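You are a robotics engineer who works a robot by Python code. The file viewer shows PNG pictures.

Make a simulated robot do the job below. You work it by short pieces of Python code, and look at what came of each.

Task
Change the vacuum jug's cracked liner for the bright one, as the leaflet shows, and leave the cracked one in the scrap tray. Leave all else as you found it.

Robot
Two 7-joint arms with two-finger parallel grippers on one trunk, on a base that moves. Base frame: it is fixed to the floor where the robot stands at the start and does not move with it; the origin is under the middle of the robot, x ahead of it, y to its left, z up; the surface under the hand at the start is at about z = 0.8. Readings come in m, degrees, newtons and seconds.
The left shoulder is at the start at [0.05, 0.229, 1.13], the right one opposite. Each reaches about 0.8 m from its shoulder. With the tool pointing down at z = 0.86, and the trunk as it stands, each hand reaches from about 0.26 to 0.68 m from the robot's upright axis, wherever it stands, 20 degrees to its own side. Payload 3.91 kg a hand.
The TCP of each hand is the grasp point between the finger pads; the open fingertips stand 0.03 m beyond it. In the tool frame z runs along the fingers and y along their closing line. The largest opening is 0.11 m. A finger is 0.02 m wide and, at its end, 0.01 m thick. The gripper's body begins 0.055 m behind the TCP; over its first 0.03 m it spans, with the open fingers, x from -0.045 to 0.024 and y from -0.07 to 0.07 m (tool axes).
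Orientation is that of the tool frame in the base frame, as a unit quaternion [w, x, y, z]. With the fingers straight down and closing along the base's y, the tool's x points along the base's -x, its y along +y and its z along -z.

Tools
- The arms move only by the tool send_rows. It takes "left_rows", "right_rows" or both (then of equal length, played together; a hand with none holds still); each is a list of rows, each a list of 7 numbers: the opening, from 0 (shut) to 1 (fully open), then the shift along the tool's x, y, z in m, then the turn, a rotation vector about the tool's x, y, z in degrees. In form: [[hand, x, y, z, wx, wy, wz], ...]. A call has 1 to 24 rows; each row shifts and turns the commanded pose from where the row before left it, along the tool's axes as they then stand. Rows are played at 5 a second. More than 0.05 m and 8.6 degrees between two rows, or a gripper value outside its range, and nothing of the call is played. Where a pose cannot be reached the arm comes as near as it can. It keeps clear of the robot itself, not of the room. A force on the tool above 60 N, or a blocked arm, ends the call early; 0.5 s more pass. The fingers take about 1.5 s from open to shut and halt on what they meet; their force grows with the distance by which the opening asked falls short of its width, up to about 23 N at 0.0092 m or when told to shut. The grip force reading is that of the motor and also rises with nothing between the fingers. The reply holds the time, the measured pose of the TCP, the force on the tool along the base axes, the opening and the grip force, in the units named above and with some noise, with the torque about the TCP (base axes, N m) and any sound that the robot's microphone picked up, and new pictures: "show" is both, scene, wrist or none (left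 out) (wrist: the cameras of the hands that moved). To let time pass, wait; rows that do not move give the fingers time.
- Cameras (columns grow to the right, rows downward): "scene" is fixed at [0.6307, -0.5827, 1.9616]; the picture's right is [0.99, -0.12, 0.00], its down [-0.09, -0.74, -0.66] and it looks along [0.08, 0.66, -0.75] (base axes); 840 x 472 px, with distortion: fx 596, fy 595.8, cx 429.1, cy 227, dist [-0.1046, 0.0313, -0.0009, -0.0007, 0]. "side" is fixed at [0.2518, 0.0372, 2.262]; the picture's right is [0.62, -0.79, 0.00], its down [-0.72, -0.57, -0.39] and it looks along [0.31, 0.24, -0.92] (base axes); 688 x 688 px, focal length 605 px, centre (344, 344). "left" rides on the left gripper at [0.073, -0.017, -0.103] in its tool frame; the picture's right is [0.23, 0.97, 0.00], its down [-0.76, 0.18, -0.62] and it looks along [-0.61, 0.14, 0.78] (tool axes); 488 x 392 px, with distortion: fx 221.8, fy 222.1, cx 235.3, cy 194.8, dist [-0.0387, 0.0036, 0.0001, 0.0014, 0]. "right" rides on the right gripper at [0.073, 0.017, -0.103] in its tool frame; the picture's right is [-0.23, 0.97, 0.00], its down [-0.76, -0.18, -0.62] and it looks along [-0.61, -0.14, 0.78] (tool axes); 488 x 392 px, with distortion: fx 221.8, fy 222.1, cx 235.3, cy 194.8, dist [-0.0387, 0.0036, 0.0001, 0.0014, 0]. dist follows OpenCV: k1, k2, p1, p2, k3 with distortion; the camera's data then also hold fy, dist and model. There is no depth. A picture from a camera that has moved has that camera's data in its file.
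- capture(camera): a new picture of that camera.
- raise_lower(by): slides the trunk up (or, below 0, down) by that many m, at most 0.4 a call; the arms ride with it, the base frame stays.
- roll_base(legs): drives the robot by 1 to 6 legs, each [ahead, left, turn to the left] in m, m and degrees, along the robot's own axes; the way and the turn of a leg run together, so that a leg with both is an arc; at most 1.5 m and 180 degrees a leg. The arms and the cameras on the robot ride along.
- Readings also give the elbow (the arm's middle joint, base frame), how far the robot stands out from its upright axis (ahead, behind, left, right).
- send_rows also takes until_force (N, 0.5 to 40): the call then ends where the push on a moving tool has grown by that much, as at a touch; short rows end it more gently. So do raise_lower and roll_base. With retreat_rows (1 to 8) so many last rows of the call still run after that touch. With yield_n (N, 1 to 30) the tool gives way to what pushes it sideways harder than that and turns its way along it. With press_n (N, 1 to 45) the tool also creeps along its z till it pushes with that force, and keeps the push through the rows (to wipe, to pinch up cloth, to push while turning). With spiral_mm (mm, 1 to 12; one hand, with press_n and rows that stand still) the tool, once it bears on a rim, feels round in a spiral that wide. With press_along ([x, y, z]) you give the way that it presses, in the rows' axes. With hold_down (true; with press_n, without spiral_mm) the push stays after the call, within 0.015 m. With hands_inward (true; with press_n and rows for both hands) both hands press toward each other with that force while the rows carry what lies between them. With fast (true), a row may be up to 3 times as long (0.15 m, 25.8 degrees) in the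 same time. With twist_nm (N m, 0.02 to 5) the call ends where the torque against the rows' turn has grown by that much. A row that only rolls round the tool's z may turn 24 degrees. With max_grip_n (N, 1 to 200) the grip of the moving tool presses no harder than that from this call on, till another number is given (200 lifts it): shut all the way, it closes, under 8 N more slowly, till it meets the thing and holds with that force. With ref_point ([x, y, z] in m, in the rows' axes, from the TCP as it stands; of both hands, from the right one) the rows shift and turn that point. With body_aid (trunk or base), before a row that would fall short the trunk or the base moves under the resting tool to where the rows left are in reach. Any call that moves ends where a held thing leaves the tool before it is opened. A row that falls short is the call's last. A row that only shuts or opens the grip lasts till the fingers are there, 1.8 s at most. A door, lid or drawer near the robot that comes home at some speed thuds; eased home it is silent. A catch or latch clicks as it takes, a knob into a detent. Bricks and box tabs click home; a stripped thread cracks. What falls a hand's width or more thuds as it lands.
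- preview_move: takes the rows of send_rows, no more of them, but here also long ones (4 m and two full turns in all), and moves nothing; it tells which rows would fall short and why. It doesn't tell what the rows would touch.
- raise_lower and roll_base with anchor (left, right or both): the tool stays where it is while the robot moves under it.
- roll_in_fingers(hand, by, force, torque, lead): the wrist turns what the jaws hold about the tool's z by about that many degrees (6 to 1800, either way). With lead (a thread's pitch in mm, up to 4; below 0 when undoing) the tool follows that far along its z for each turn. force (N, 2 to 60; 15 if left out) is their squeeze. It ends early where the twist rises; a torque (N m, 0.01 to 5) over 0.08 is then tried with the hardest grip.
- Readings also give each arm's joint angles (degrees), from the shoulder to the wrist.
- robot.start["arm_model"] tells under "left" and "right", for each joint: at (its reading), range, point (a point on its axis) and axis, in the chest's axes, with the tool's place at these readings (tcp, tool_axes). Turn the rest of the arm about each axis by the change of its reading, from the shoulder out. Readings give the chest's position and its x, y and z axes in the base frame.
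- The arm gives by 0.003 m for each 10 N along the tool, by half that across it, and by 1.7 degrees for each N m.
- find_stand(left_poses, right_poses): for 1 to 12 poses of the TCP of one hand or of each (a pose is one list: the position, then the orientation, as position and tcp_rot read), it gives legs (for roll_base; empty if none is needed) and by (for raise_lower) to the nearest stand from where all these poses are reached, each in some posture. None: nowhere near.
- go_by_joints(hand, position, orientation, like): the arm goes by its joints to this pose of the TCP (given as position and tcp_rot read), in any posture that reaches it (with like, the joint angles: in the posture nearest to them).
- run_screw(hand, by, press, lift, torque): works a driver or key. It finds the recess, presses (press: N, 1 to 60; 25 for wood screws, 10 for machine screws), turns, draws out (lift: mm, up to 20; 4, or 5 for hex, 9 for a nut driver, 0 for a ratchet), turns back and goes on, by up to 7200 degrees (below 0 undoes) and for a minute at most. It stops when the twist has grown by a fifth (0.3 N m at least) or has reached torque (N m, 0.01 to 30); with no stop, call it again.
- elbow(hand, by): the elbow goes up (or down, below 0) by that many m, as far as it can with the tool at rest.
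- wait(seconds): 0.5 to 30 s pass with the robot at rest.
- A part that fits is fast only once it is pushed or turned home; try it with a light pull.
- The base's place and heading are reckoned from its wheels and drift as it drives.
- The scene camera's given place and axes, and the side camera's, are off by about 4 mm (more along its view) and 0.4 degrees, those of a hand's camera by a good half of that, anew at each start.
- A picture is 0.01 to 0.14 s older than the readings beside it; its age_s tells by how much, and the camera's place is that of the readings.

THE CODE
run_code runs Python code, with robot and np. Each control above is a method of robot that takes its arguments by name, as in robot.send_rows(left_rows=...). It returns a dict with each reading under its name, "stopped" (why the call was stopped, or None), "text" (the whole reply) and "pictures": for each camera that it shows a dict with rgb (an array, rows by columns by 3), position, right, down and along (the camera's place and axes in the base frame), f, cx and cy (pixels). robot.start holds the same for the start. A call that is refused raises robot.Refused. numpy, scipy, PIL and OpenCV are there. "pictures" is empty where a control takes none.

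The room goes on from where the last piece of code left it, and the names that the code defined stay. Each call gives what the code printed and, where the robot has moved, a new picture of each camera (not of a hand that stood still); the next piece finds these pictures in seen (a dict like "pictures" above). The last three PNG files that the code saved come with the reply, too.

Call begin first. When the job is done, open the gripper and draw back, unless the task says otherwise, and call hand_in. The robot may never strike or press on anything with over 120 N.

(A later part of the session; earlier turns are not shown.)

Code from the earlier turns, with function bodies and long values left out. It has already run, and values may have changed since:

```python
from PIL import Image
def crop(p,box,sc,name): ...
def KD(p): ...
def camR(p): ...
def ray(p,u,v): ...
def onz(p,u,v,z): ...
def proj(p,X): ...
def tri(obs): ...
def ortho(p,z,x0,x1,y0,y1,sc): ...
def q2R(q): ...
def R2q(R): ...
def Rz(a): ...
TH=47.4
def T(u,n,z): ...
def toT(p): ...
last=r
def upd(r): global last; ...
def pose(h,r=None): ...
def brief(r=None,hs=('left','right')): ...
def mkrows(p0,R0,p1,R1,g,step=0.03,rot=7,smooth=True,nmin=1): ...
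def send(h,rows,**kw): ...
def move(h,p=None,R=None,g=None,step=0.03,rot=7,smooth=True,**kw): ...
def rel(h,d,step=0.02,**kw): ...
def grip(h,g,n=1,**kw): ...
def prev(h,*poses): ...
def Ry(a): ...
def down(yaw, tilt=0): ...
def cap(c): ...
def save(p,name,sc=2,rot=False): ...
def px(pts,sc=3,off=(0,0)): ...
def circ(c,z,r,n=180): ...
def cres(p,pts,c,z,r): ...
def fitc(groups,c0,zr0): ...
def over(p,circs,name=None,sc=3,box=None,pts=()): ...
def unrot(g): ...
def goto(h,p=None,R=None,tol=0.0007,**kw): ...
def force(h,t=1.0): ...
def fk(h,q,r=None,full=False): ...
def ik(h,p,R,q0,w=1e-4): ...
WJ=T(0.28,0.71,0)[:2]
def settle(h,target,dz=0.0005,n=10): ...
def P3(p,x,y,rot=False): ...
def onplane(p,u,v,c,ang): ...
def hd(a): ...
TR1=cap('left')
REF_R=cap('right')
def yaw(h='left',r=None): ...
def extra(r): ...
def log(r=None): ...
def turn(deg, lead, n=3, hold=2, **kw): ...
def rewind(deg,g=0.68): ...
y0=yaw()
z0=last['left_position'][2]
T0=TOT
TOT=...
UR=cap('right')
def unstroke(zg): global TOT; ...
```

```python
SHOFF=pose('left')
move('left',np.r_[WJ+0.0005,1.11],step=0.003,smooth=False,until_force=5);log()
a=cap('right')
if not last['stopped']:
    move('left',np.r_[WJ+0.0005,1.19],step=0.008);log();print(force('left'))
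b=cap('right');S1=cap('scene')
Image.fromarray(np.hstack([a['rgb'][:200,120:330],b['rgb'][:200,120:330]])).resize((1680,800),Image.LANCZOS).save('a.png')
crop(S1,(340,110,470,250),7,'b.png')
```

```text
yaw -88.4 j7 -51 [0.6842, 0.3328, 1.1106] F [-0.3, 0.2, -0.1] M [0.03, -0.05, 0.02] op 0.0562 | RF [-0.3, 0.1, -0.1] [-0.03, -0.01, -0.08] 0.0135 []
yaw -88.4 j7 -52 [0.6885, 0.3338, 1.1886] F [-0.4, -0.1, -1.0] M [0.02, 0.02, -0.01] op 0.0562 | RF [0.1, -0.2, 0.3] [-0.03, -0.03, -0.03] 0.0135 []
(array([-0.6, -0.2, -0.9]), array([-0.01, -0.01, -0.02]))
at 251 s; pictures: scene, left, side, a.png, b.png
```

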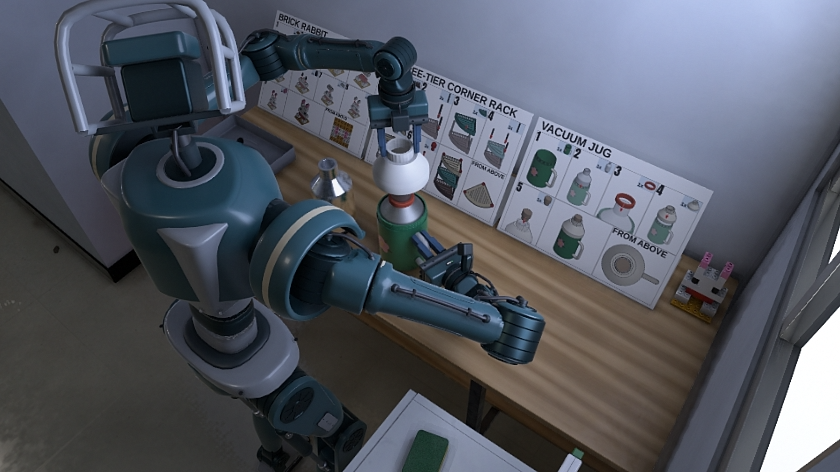

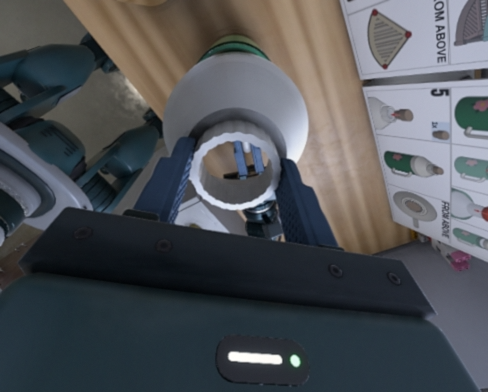

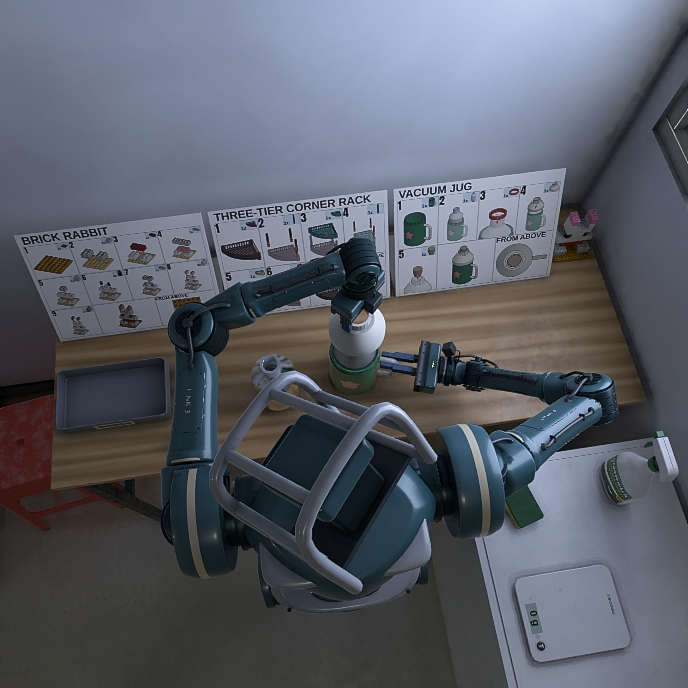

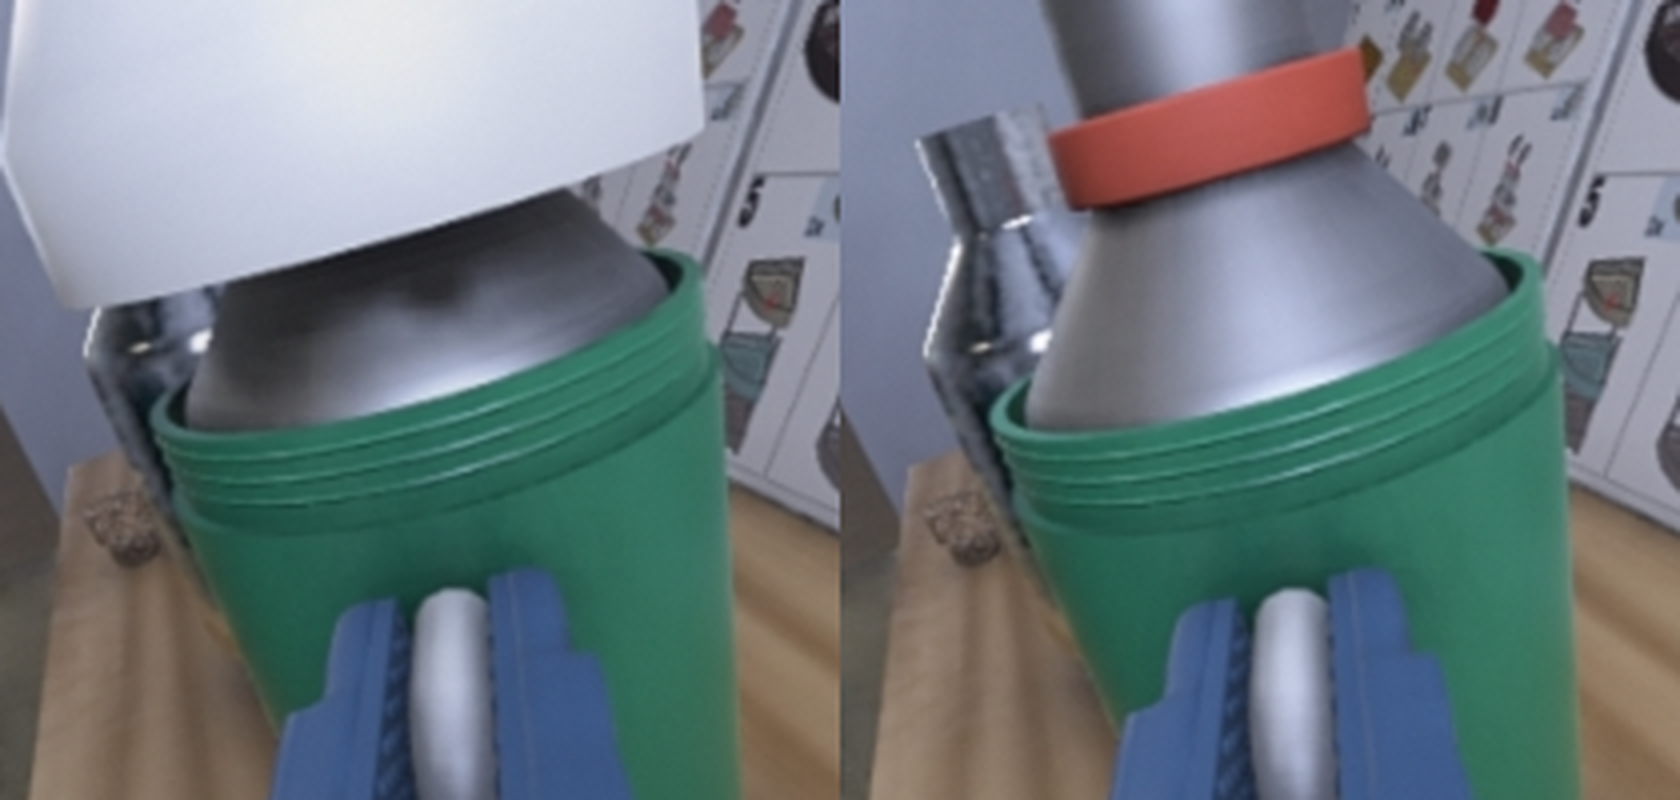

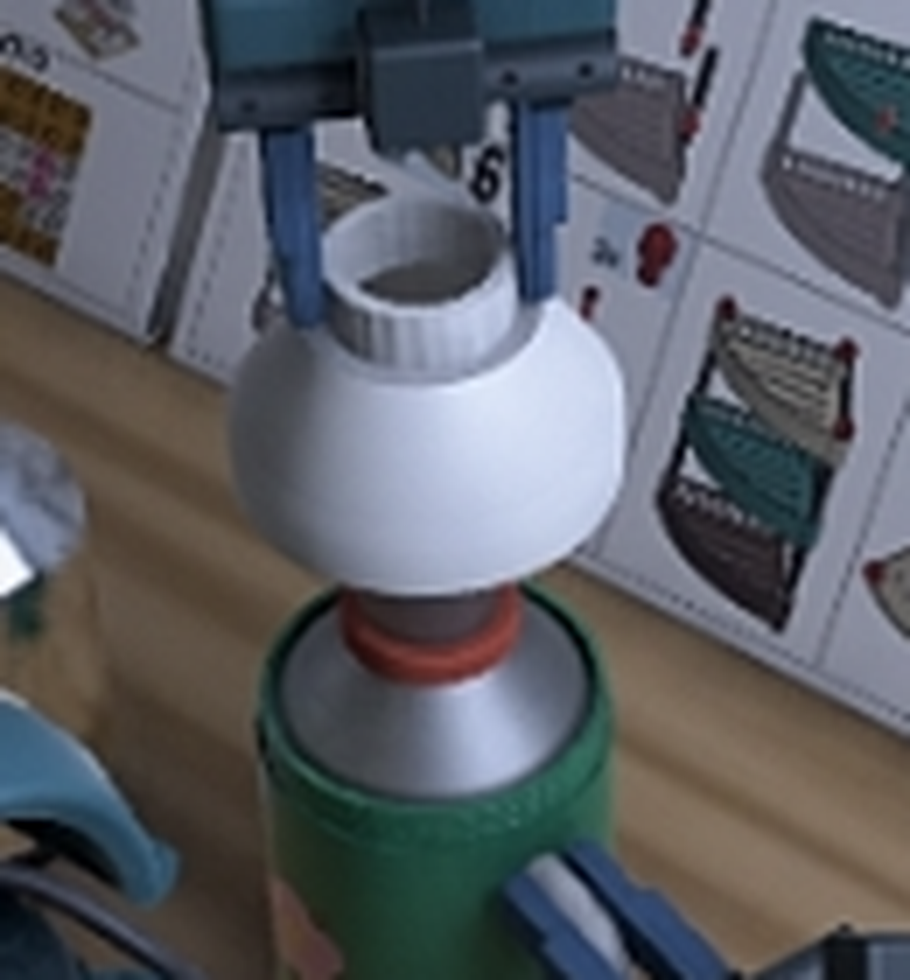

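```python
REF_RING_R=b
SH=T(-0.065,0.79,0)[:2]
move('left',T(0.10,0.78,1.19),down(-10))
move('left',np.r_[SH,1.17],down(TH))
goto('left',np.r_[SH,0.95],down(TH),step=0.02);log()
rel('left',[0,0,-0.024],step=0.001,smooth=False,until_force=3.5);log();print(force('left'))
```

```text
yaw 47.0 j7 46 [0.4858, 0.6271, 0.9499] F [-0.2, -0.7, 0.0] M [0.0, 0.0, 0.04] op 0.0562 | RF [0.6, 0.1, 0.1] [0.0, 0.03, -0.08] 0.0135 []
STOP stopped in row 23 (left hand): the force on the tool changed by as much as was asked; the commanded pose now lies on the row's line, as far along as the tool got
yaw 47.1 j7 46 [0.4871, 0.6251, 0.9289] F [0.3, -0.2, -1.5] M [0.01, -0.01, -0.01] op 0.056 | RF [-0.7, -0.5, 0.6] [-0.05, 0.01, -0.05] 0.0135 ["stopped in row 23 (left hand): the force on the tool changed by as much as was asked; the commanded pose now lies on the row's line, as far along as the tool got"]
(array([-0.9, -0.2, -0.9]), array([-0.01,  0.01,  0.04]))
at 268 s; pictures: scene, left, side
```

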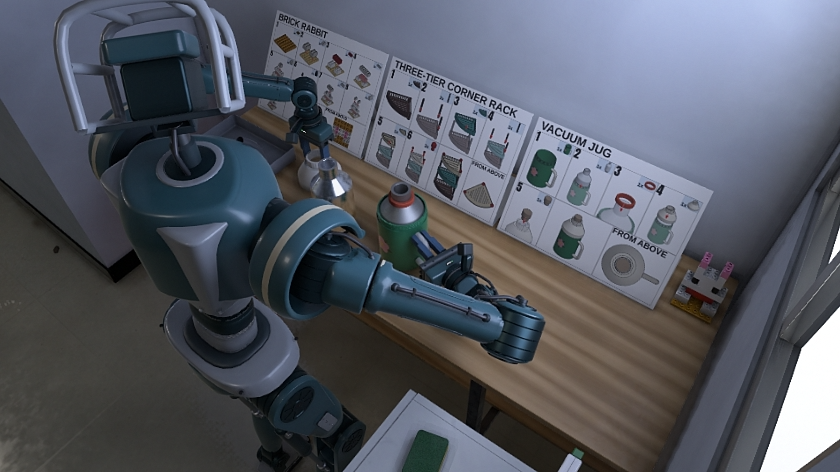

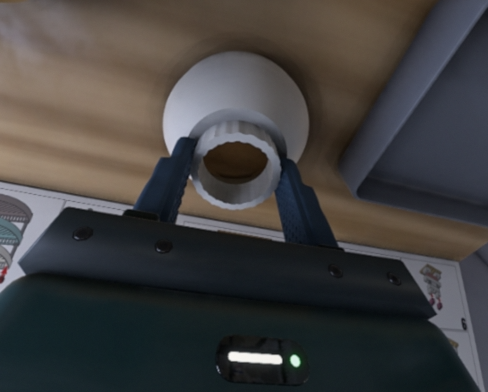

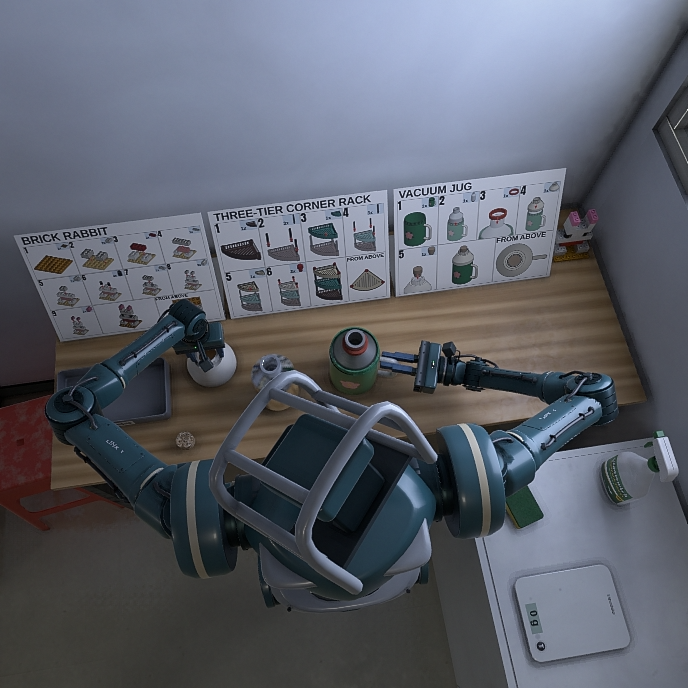

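```python
settle('left',0.3,n=5)
SHT=pose('left');SHT_IMG=cap('left')
grip('left',0.56);grip('left',0.75)
rel('left',[0,0,0.06],step=0.015)
move('left',np.r_[SH,1.14],down(TH))
move('left',T(0.10,0.73,1.14),down(TH))
goto('left',np.r_[WJ,1.11],down(TH));log();W1=cap('left')
goto('left',np.r_[WJ,1.11],down(TH-120),rot=8);W2=cap('left');log()
cs=[(WJ,1.054,0.0205),(WJ,1.031,0.028),(WJ,0.997,0.055)]
Image.fromarray(np.hstack([over(v,cs,sc=5,box=(160,10,320,190)) for v in (W1,W2)])).save('a.png')
over(REF_RING_R,[(WJ,1.031,0.028),(WJ,1.021,0.028),(WJ,0.997,0.055),(WJ,0.979,0.057)],'b.png',sc=5,box=(120,0,330,200));
```

```text
settled 0 [0.9 0.  0.4] [0.487  0.6252 0.9291]
yaw 47.5 j7 84 [0.6876, 0.3339, 1.1099] F [0.7, 0.2, -0.5] M [0.04, 0.02, 0.04] op 0.082 | RF [0.0, -0.6, -0.7] [0.05, 0.03, 0.0] 0.0135 []
yaw -72.4 j7 -35 [0.6877, 0.3334, 1.1085] F [-0.4, 0.0, -1.0] M [0.01, 0.03, 0.01] op 0.082 | RF [-0.2, 0.9, -0.3] [0.02, 0.02, 0.0] 0.0135 []
at 285 s; pictures: scene, right, left, side, a.png, b.png
```

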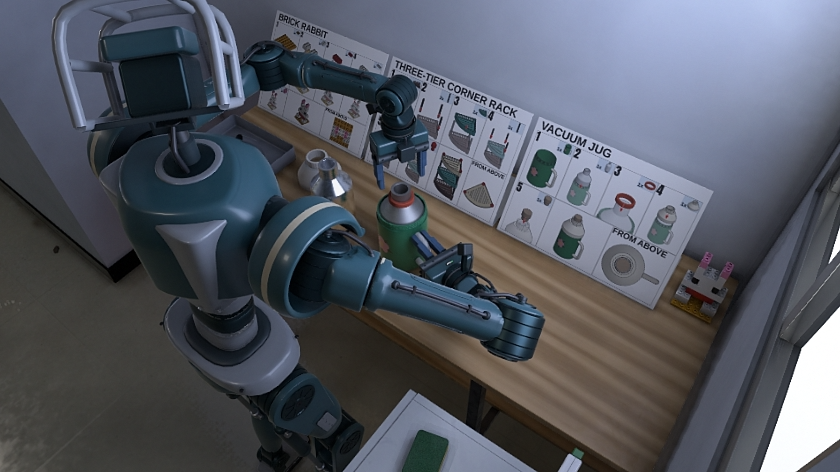

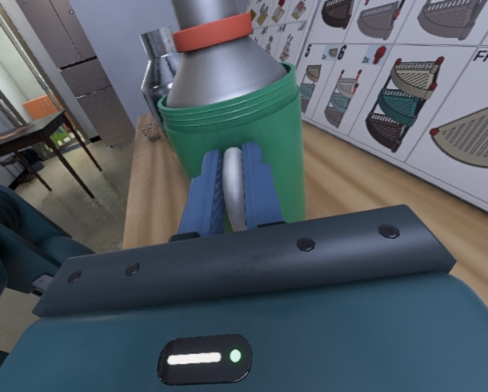

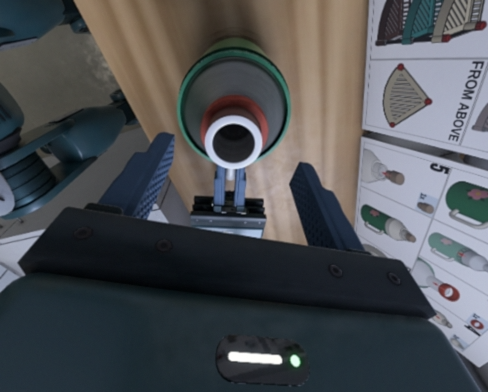

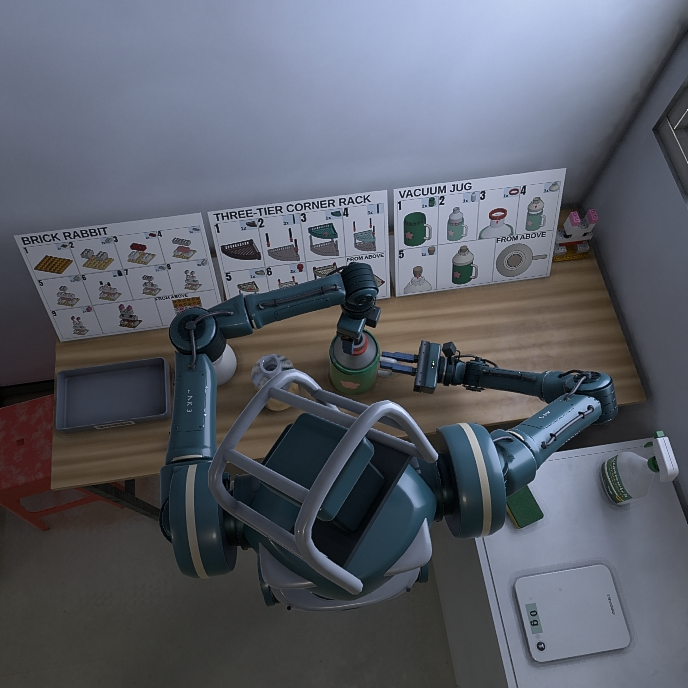

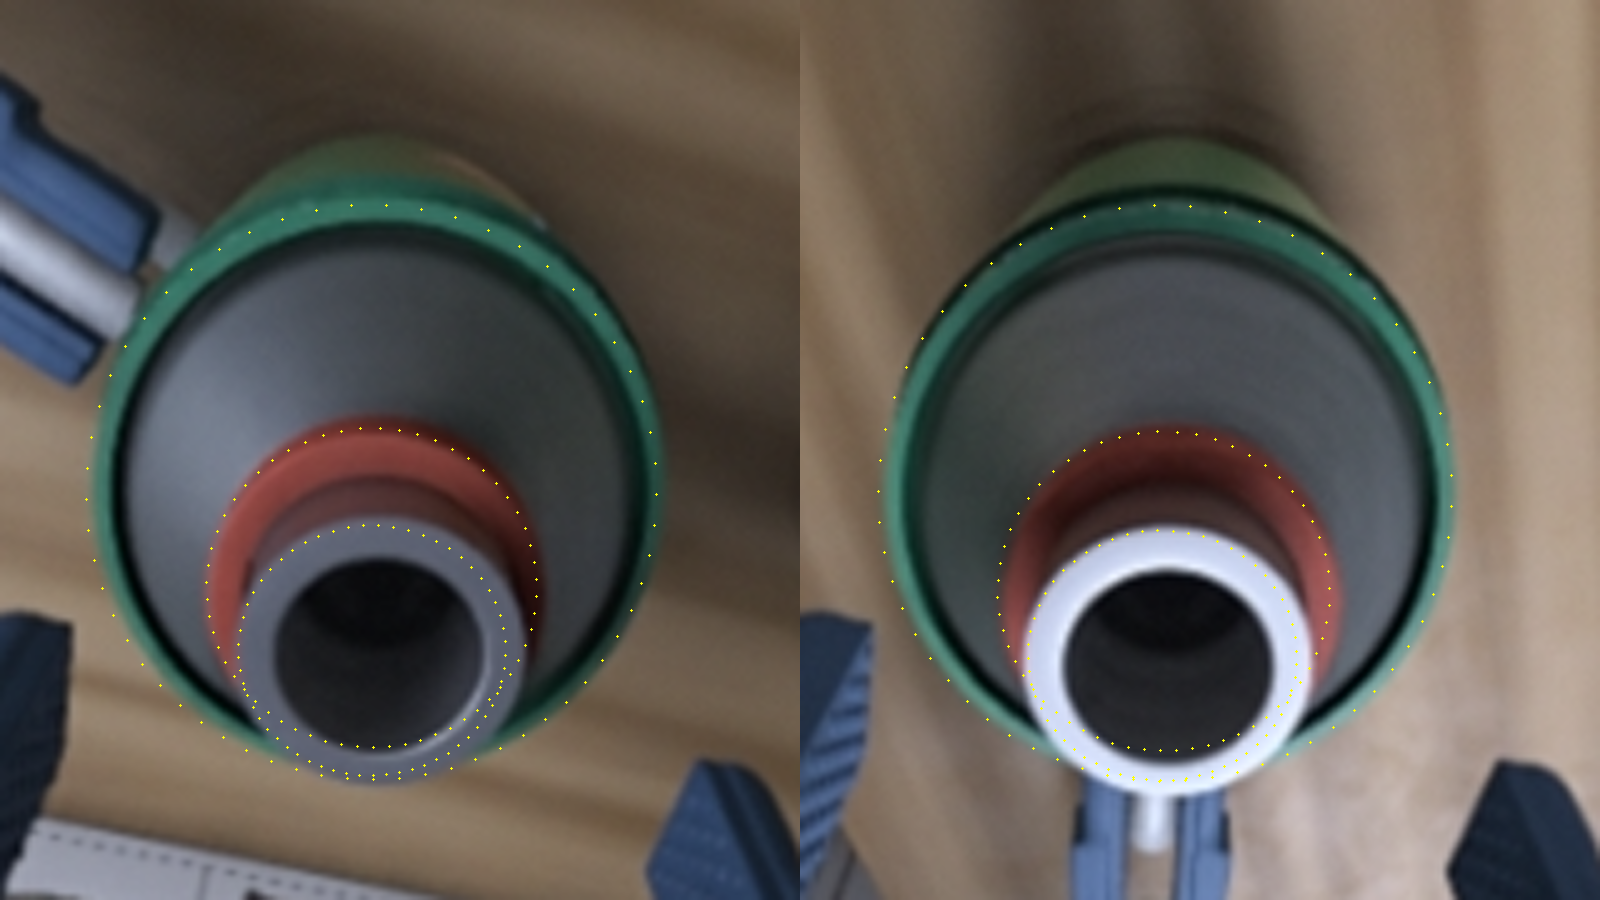

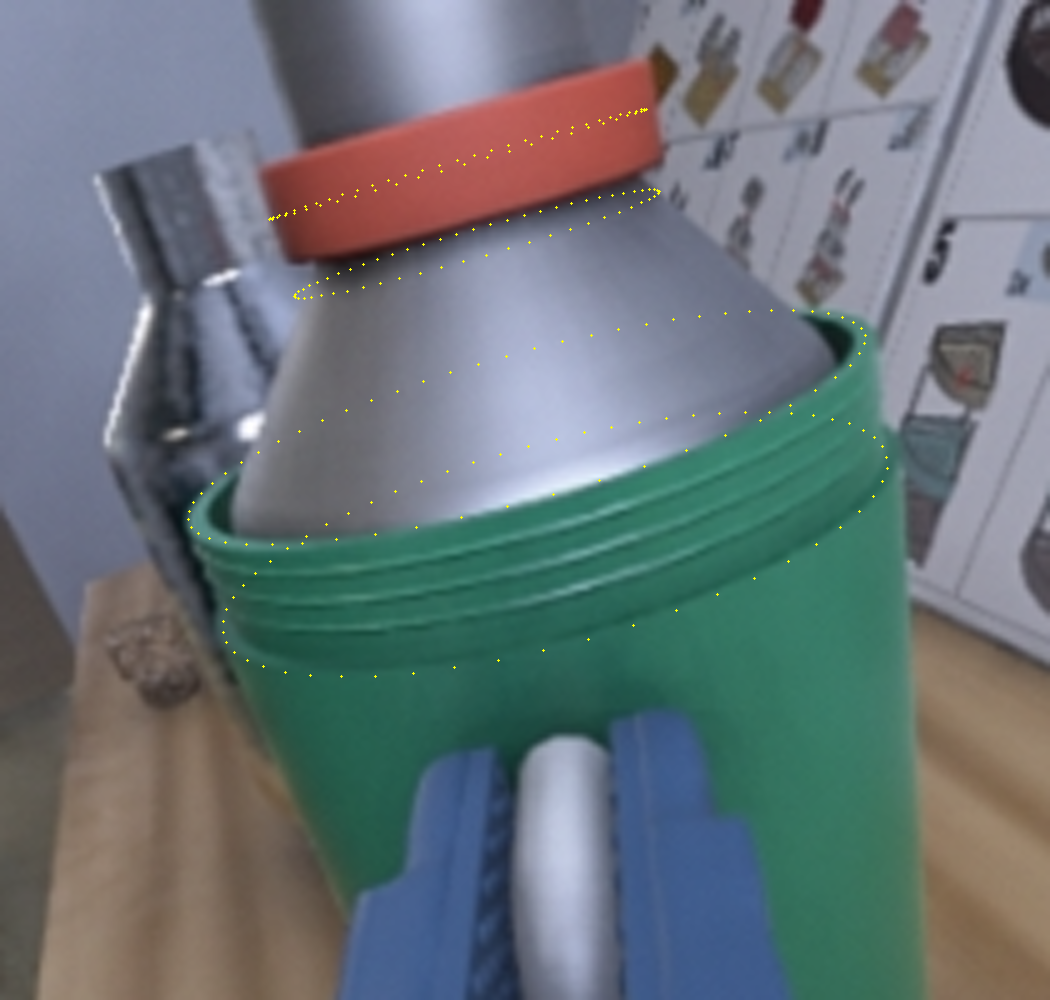

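```python
goto('left',np.r_[WJ,1.10],down(TH),rot=8)
goto('left',np.r_[WJ,1.0545],down(TH),step=0.01);log();A=cap('left');a=cap('right')
grip('left',0.58);grip('left',0,3,max_grip_n=10);log();print(last['left_finger_force']);RINGP=pose('left');RING_IMG=cap('left')
for i in range(5):
    r=send('left',[[0,0,0,-0.0015,0,0,0]]+[[0,0,0,0,0,0,0]]*3);log()
    if r['stopped'] or r['left_ft_force'][2]<-6: break
b=cap('right')
Image.fromarray(np.hstack([a['rgb'][:200,120:330],b['rgb'][:200,120:330]])).resize((1680,800),Image.LANCZOS).save('a.png')
Image.fromarray(np.hstack([over(v,[],sc=4,box=(140,20,340,240)) for v in (A,RING_IMG)])).save('b.png')
```

```text
yaw 47.4 j7 84 [0.6888, 0.3335, 1.0545] F [-1.1, 0.4, 0.3] M [0.0, 0.01, 0.01] op 0.082 | RF [0.1, -0.8, 0.5] [0.15, 0.06, -0.01] 0.0135 []
yaw 47.4 j7 84 [0.6885, 0.3336, 1.0547] F [-0.4, 1.5, 0.6] M [0.04, 0.08, 0.01] op 0.0565 | RF [1.0, -0.4, 0.5] [0.24, 0.09, -0.04] 0.0135 []
8.6
yaw 47.4 j7 84 [0.6874, 0.3329, 1.0574] F [0.1, 0.4, 0.4] M [0.02, 0.0, -0.01] op 0.0565 | RF [-0.2, -0.7, 0.5] [0.17, 0.08, -0.03] 0.0135 []
yaw 47.4 j7 84 [0.6883, 0.3329, 1.0578] F [0.4, -0.3, -0.2] M [-0.01, 0.01, 0.01] op 0.0565 | RF [0.0, 0.5, 1.3] [-0.18, -0.14, -0.06] 0.0135 []
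yaw 47.4 j7 84 [0.688, 0.3336, 1.0608] F [-0.2, -0.5, -0.3] M [0.01, 0.02, 0.02] op 0.0565 | RF [0.5, 0.0, 0.5] [0.1, 0.1, -0.02] 0.0135 []
yaw 47.4 j7 84 [0.6891, 0.3328, 1.0626] F [-0.4, -0.8, -0.4] M [0.0, -0.04, 0.0] op 0.0565 | RF [0.7, -1.5, 0.8] [0.1, 0.02, -0.02] 0.0135 []
yaw 47.4 j7 84 [0.6896, 0.3328, 1.0635] F [-0.2, 1.0, -0.2] M [0.01, 0.03, -0.02] op 0.0565 | RF [0.3, -1.1, 1.0] [-0.21, -0.11, 0.02] 0.0135 []
at 300 s; pictures: scene, right, left, side, a.png, b.png
```

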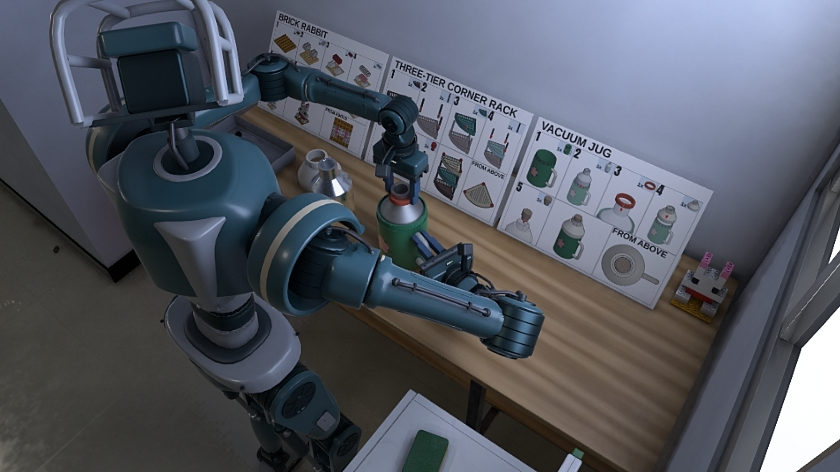

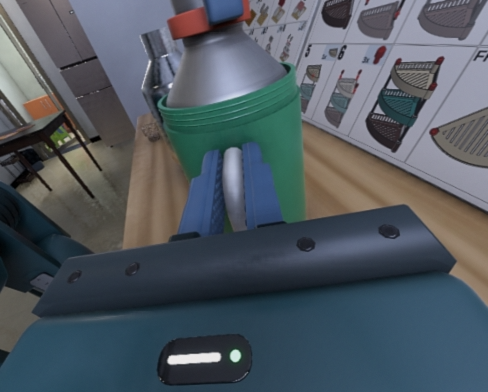

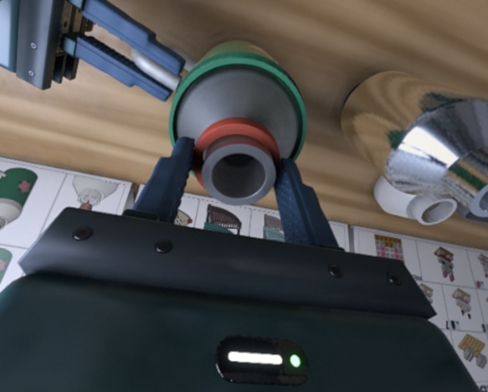

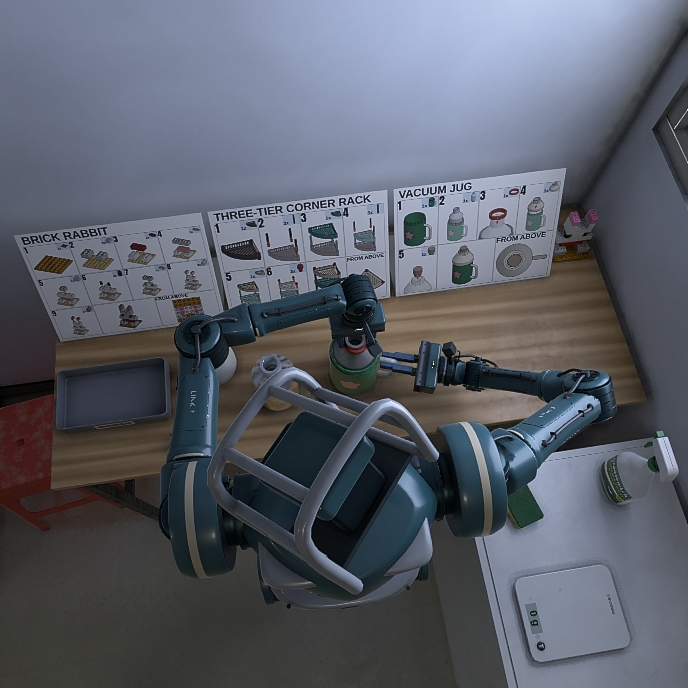

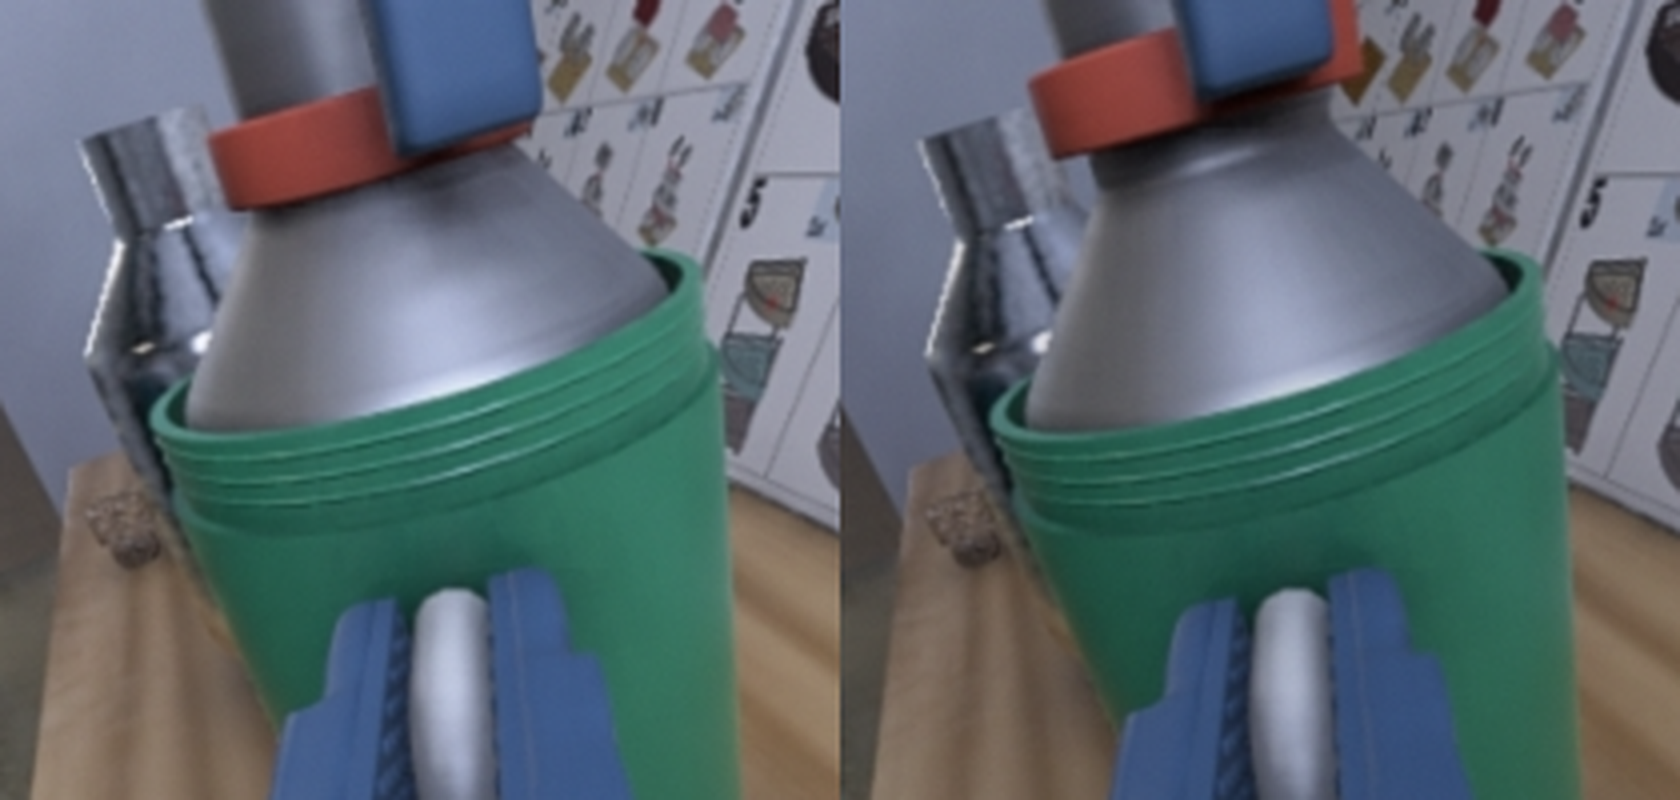

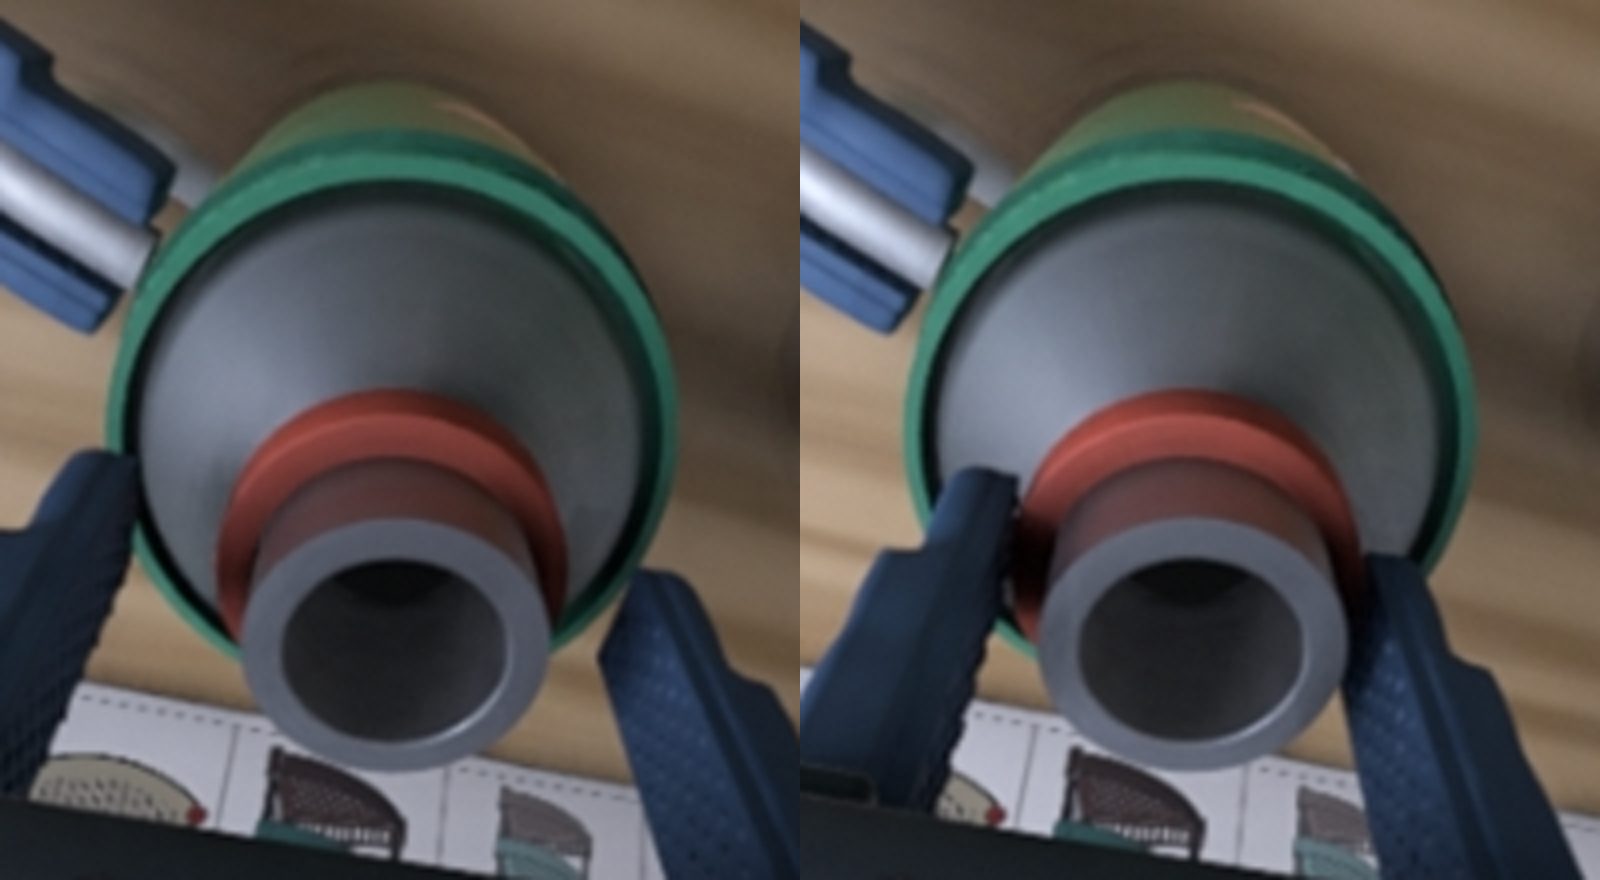

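```python
send('left',[[0,0,0,-0.002,0,0,0]]*14,until_force=4);log();RING_REF=cap('left');RING_REFP=pose('left')
save(RING_REF,'a.png',3)
if not last['stopped']:
    rel('left',[0,0,0.06],step=0.012)
    RG=T(-0.065,0.655,0)[:2]
    move('left',np.r_[RG,1.14],down(TH))
    goto('left',np.r_[RG,0.885],down(TH),step=0.025);log()
    rel('left',[0,0,-0.024],step=0.001,smooth=False,until_force=3);log();print(force('left'))
```

```text
yaw 47.4 j7 84 [0.6883, 0.3322, 1.0919] F [-1.0, -0.3, 0.6] M [0.0, -0.02, 0.01] op 0.0565 | RF [0.0, 0.8, -1.1] [-0.07, -0.03, 0.04] 0.0135 []
yaw 47.4 j7 62 [0.3955, 0.526, 0.8851] F [-0.5, -1.0, 0.4] M [-0.01, 0.0, -0.01] op 0.0565 | RF [-0.2, -0.6, -0.6] [0.07, 0.03, 0.01] 0.0135 []
STOP stopped in row 21 (left hand): the force on the tool changed by as much as was asked; the commanded pose now lies on the row's line, as far along as the tool got
yaw 47.4 j7 63 [0.3972, 0.5259, 0.8673] F [0.2, -1.0, 0.2] M [0.0, -0.04, 0.0] op 0.0565 | RF [0.8, 0.1, 0.0] [0.08, 0.02, -0.02] 0.0135 ["stopped in row 21 (left hand): the force on the tool changed by as much as was asked; the commanded pose now lies on the row's line, as far along as the tool got"]
(array([-0.4, -0.2, -0.6]), array([ 0.  ,  0.01, -0.01]))
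at 318 s; pictures: scene, right, left, side, a.png
```

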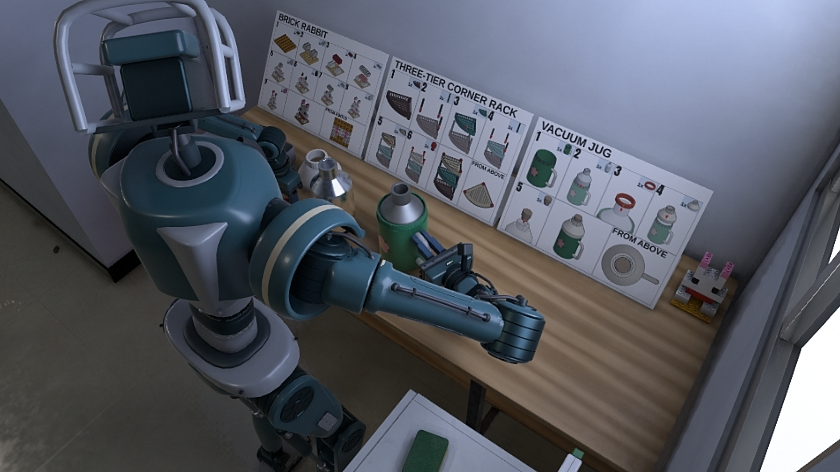

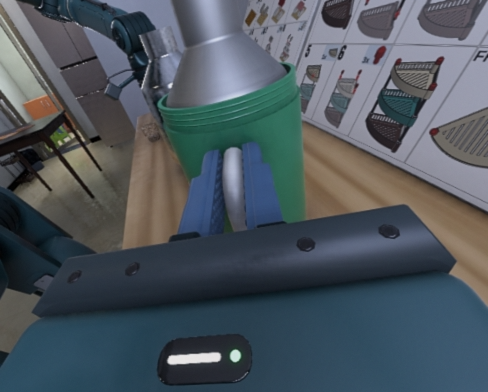

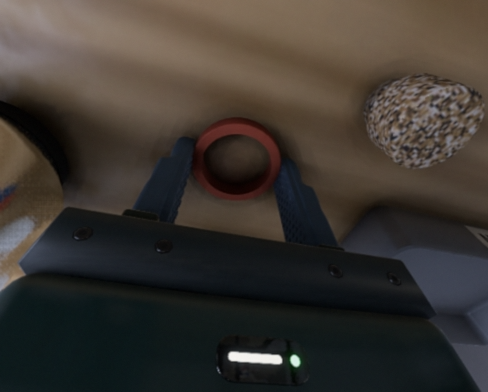

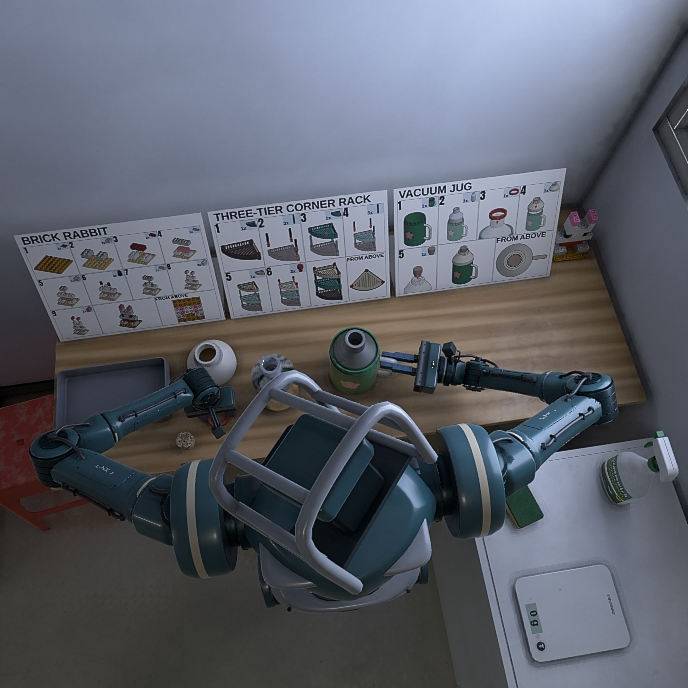

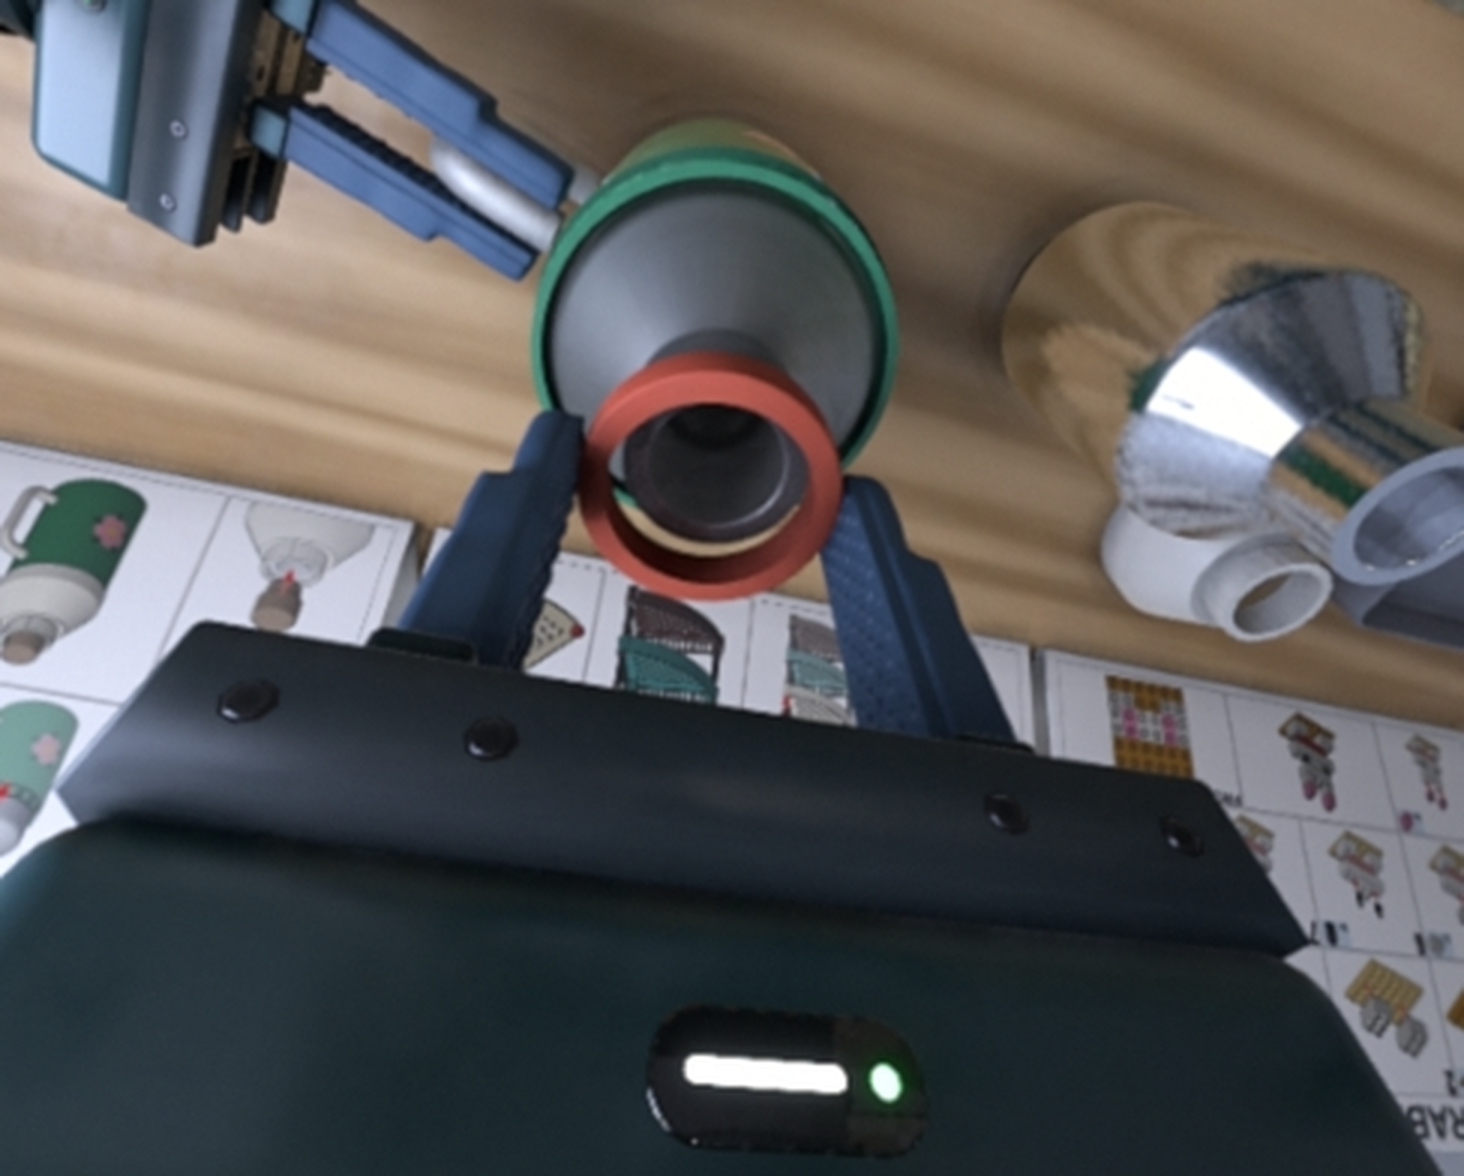

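```python
RINGT=pose('left')
grip('left',0.56);grip('left',0.68)
rel('left',[0,0,0.06],step=0.015)
move('left',np.r_[RG,1.10],down(TH))
move('left',T(-0.28,0.72,1.10),down(TH));TR2=cap('left');log()
save(TR2,'a.png',3);save(TR1,'b.png',3)
```

```text
yaw 47.4 j7 17 [0.281, 0.7179, 1.0988] F [0.3, 0.6, -0.4] M [-0.01, 0.05, -0.01] op 0.0745 | RF [0.8, -0.9, 0.6] [-0.03, -0.01, -0.03] 0.0135 []
at 326 s; pictures: scene, left, side, a.png, b.png
```

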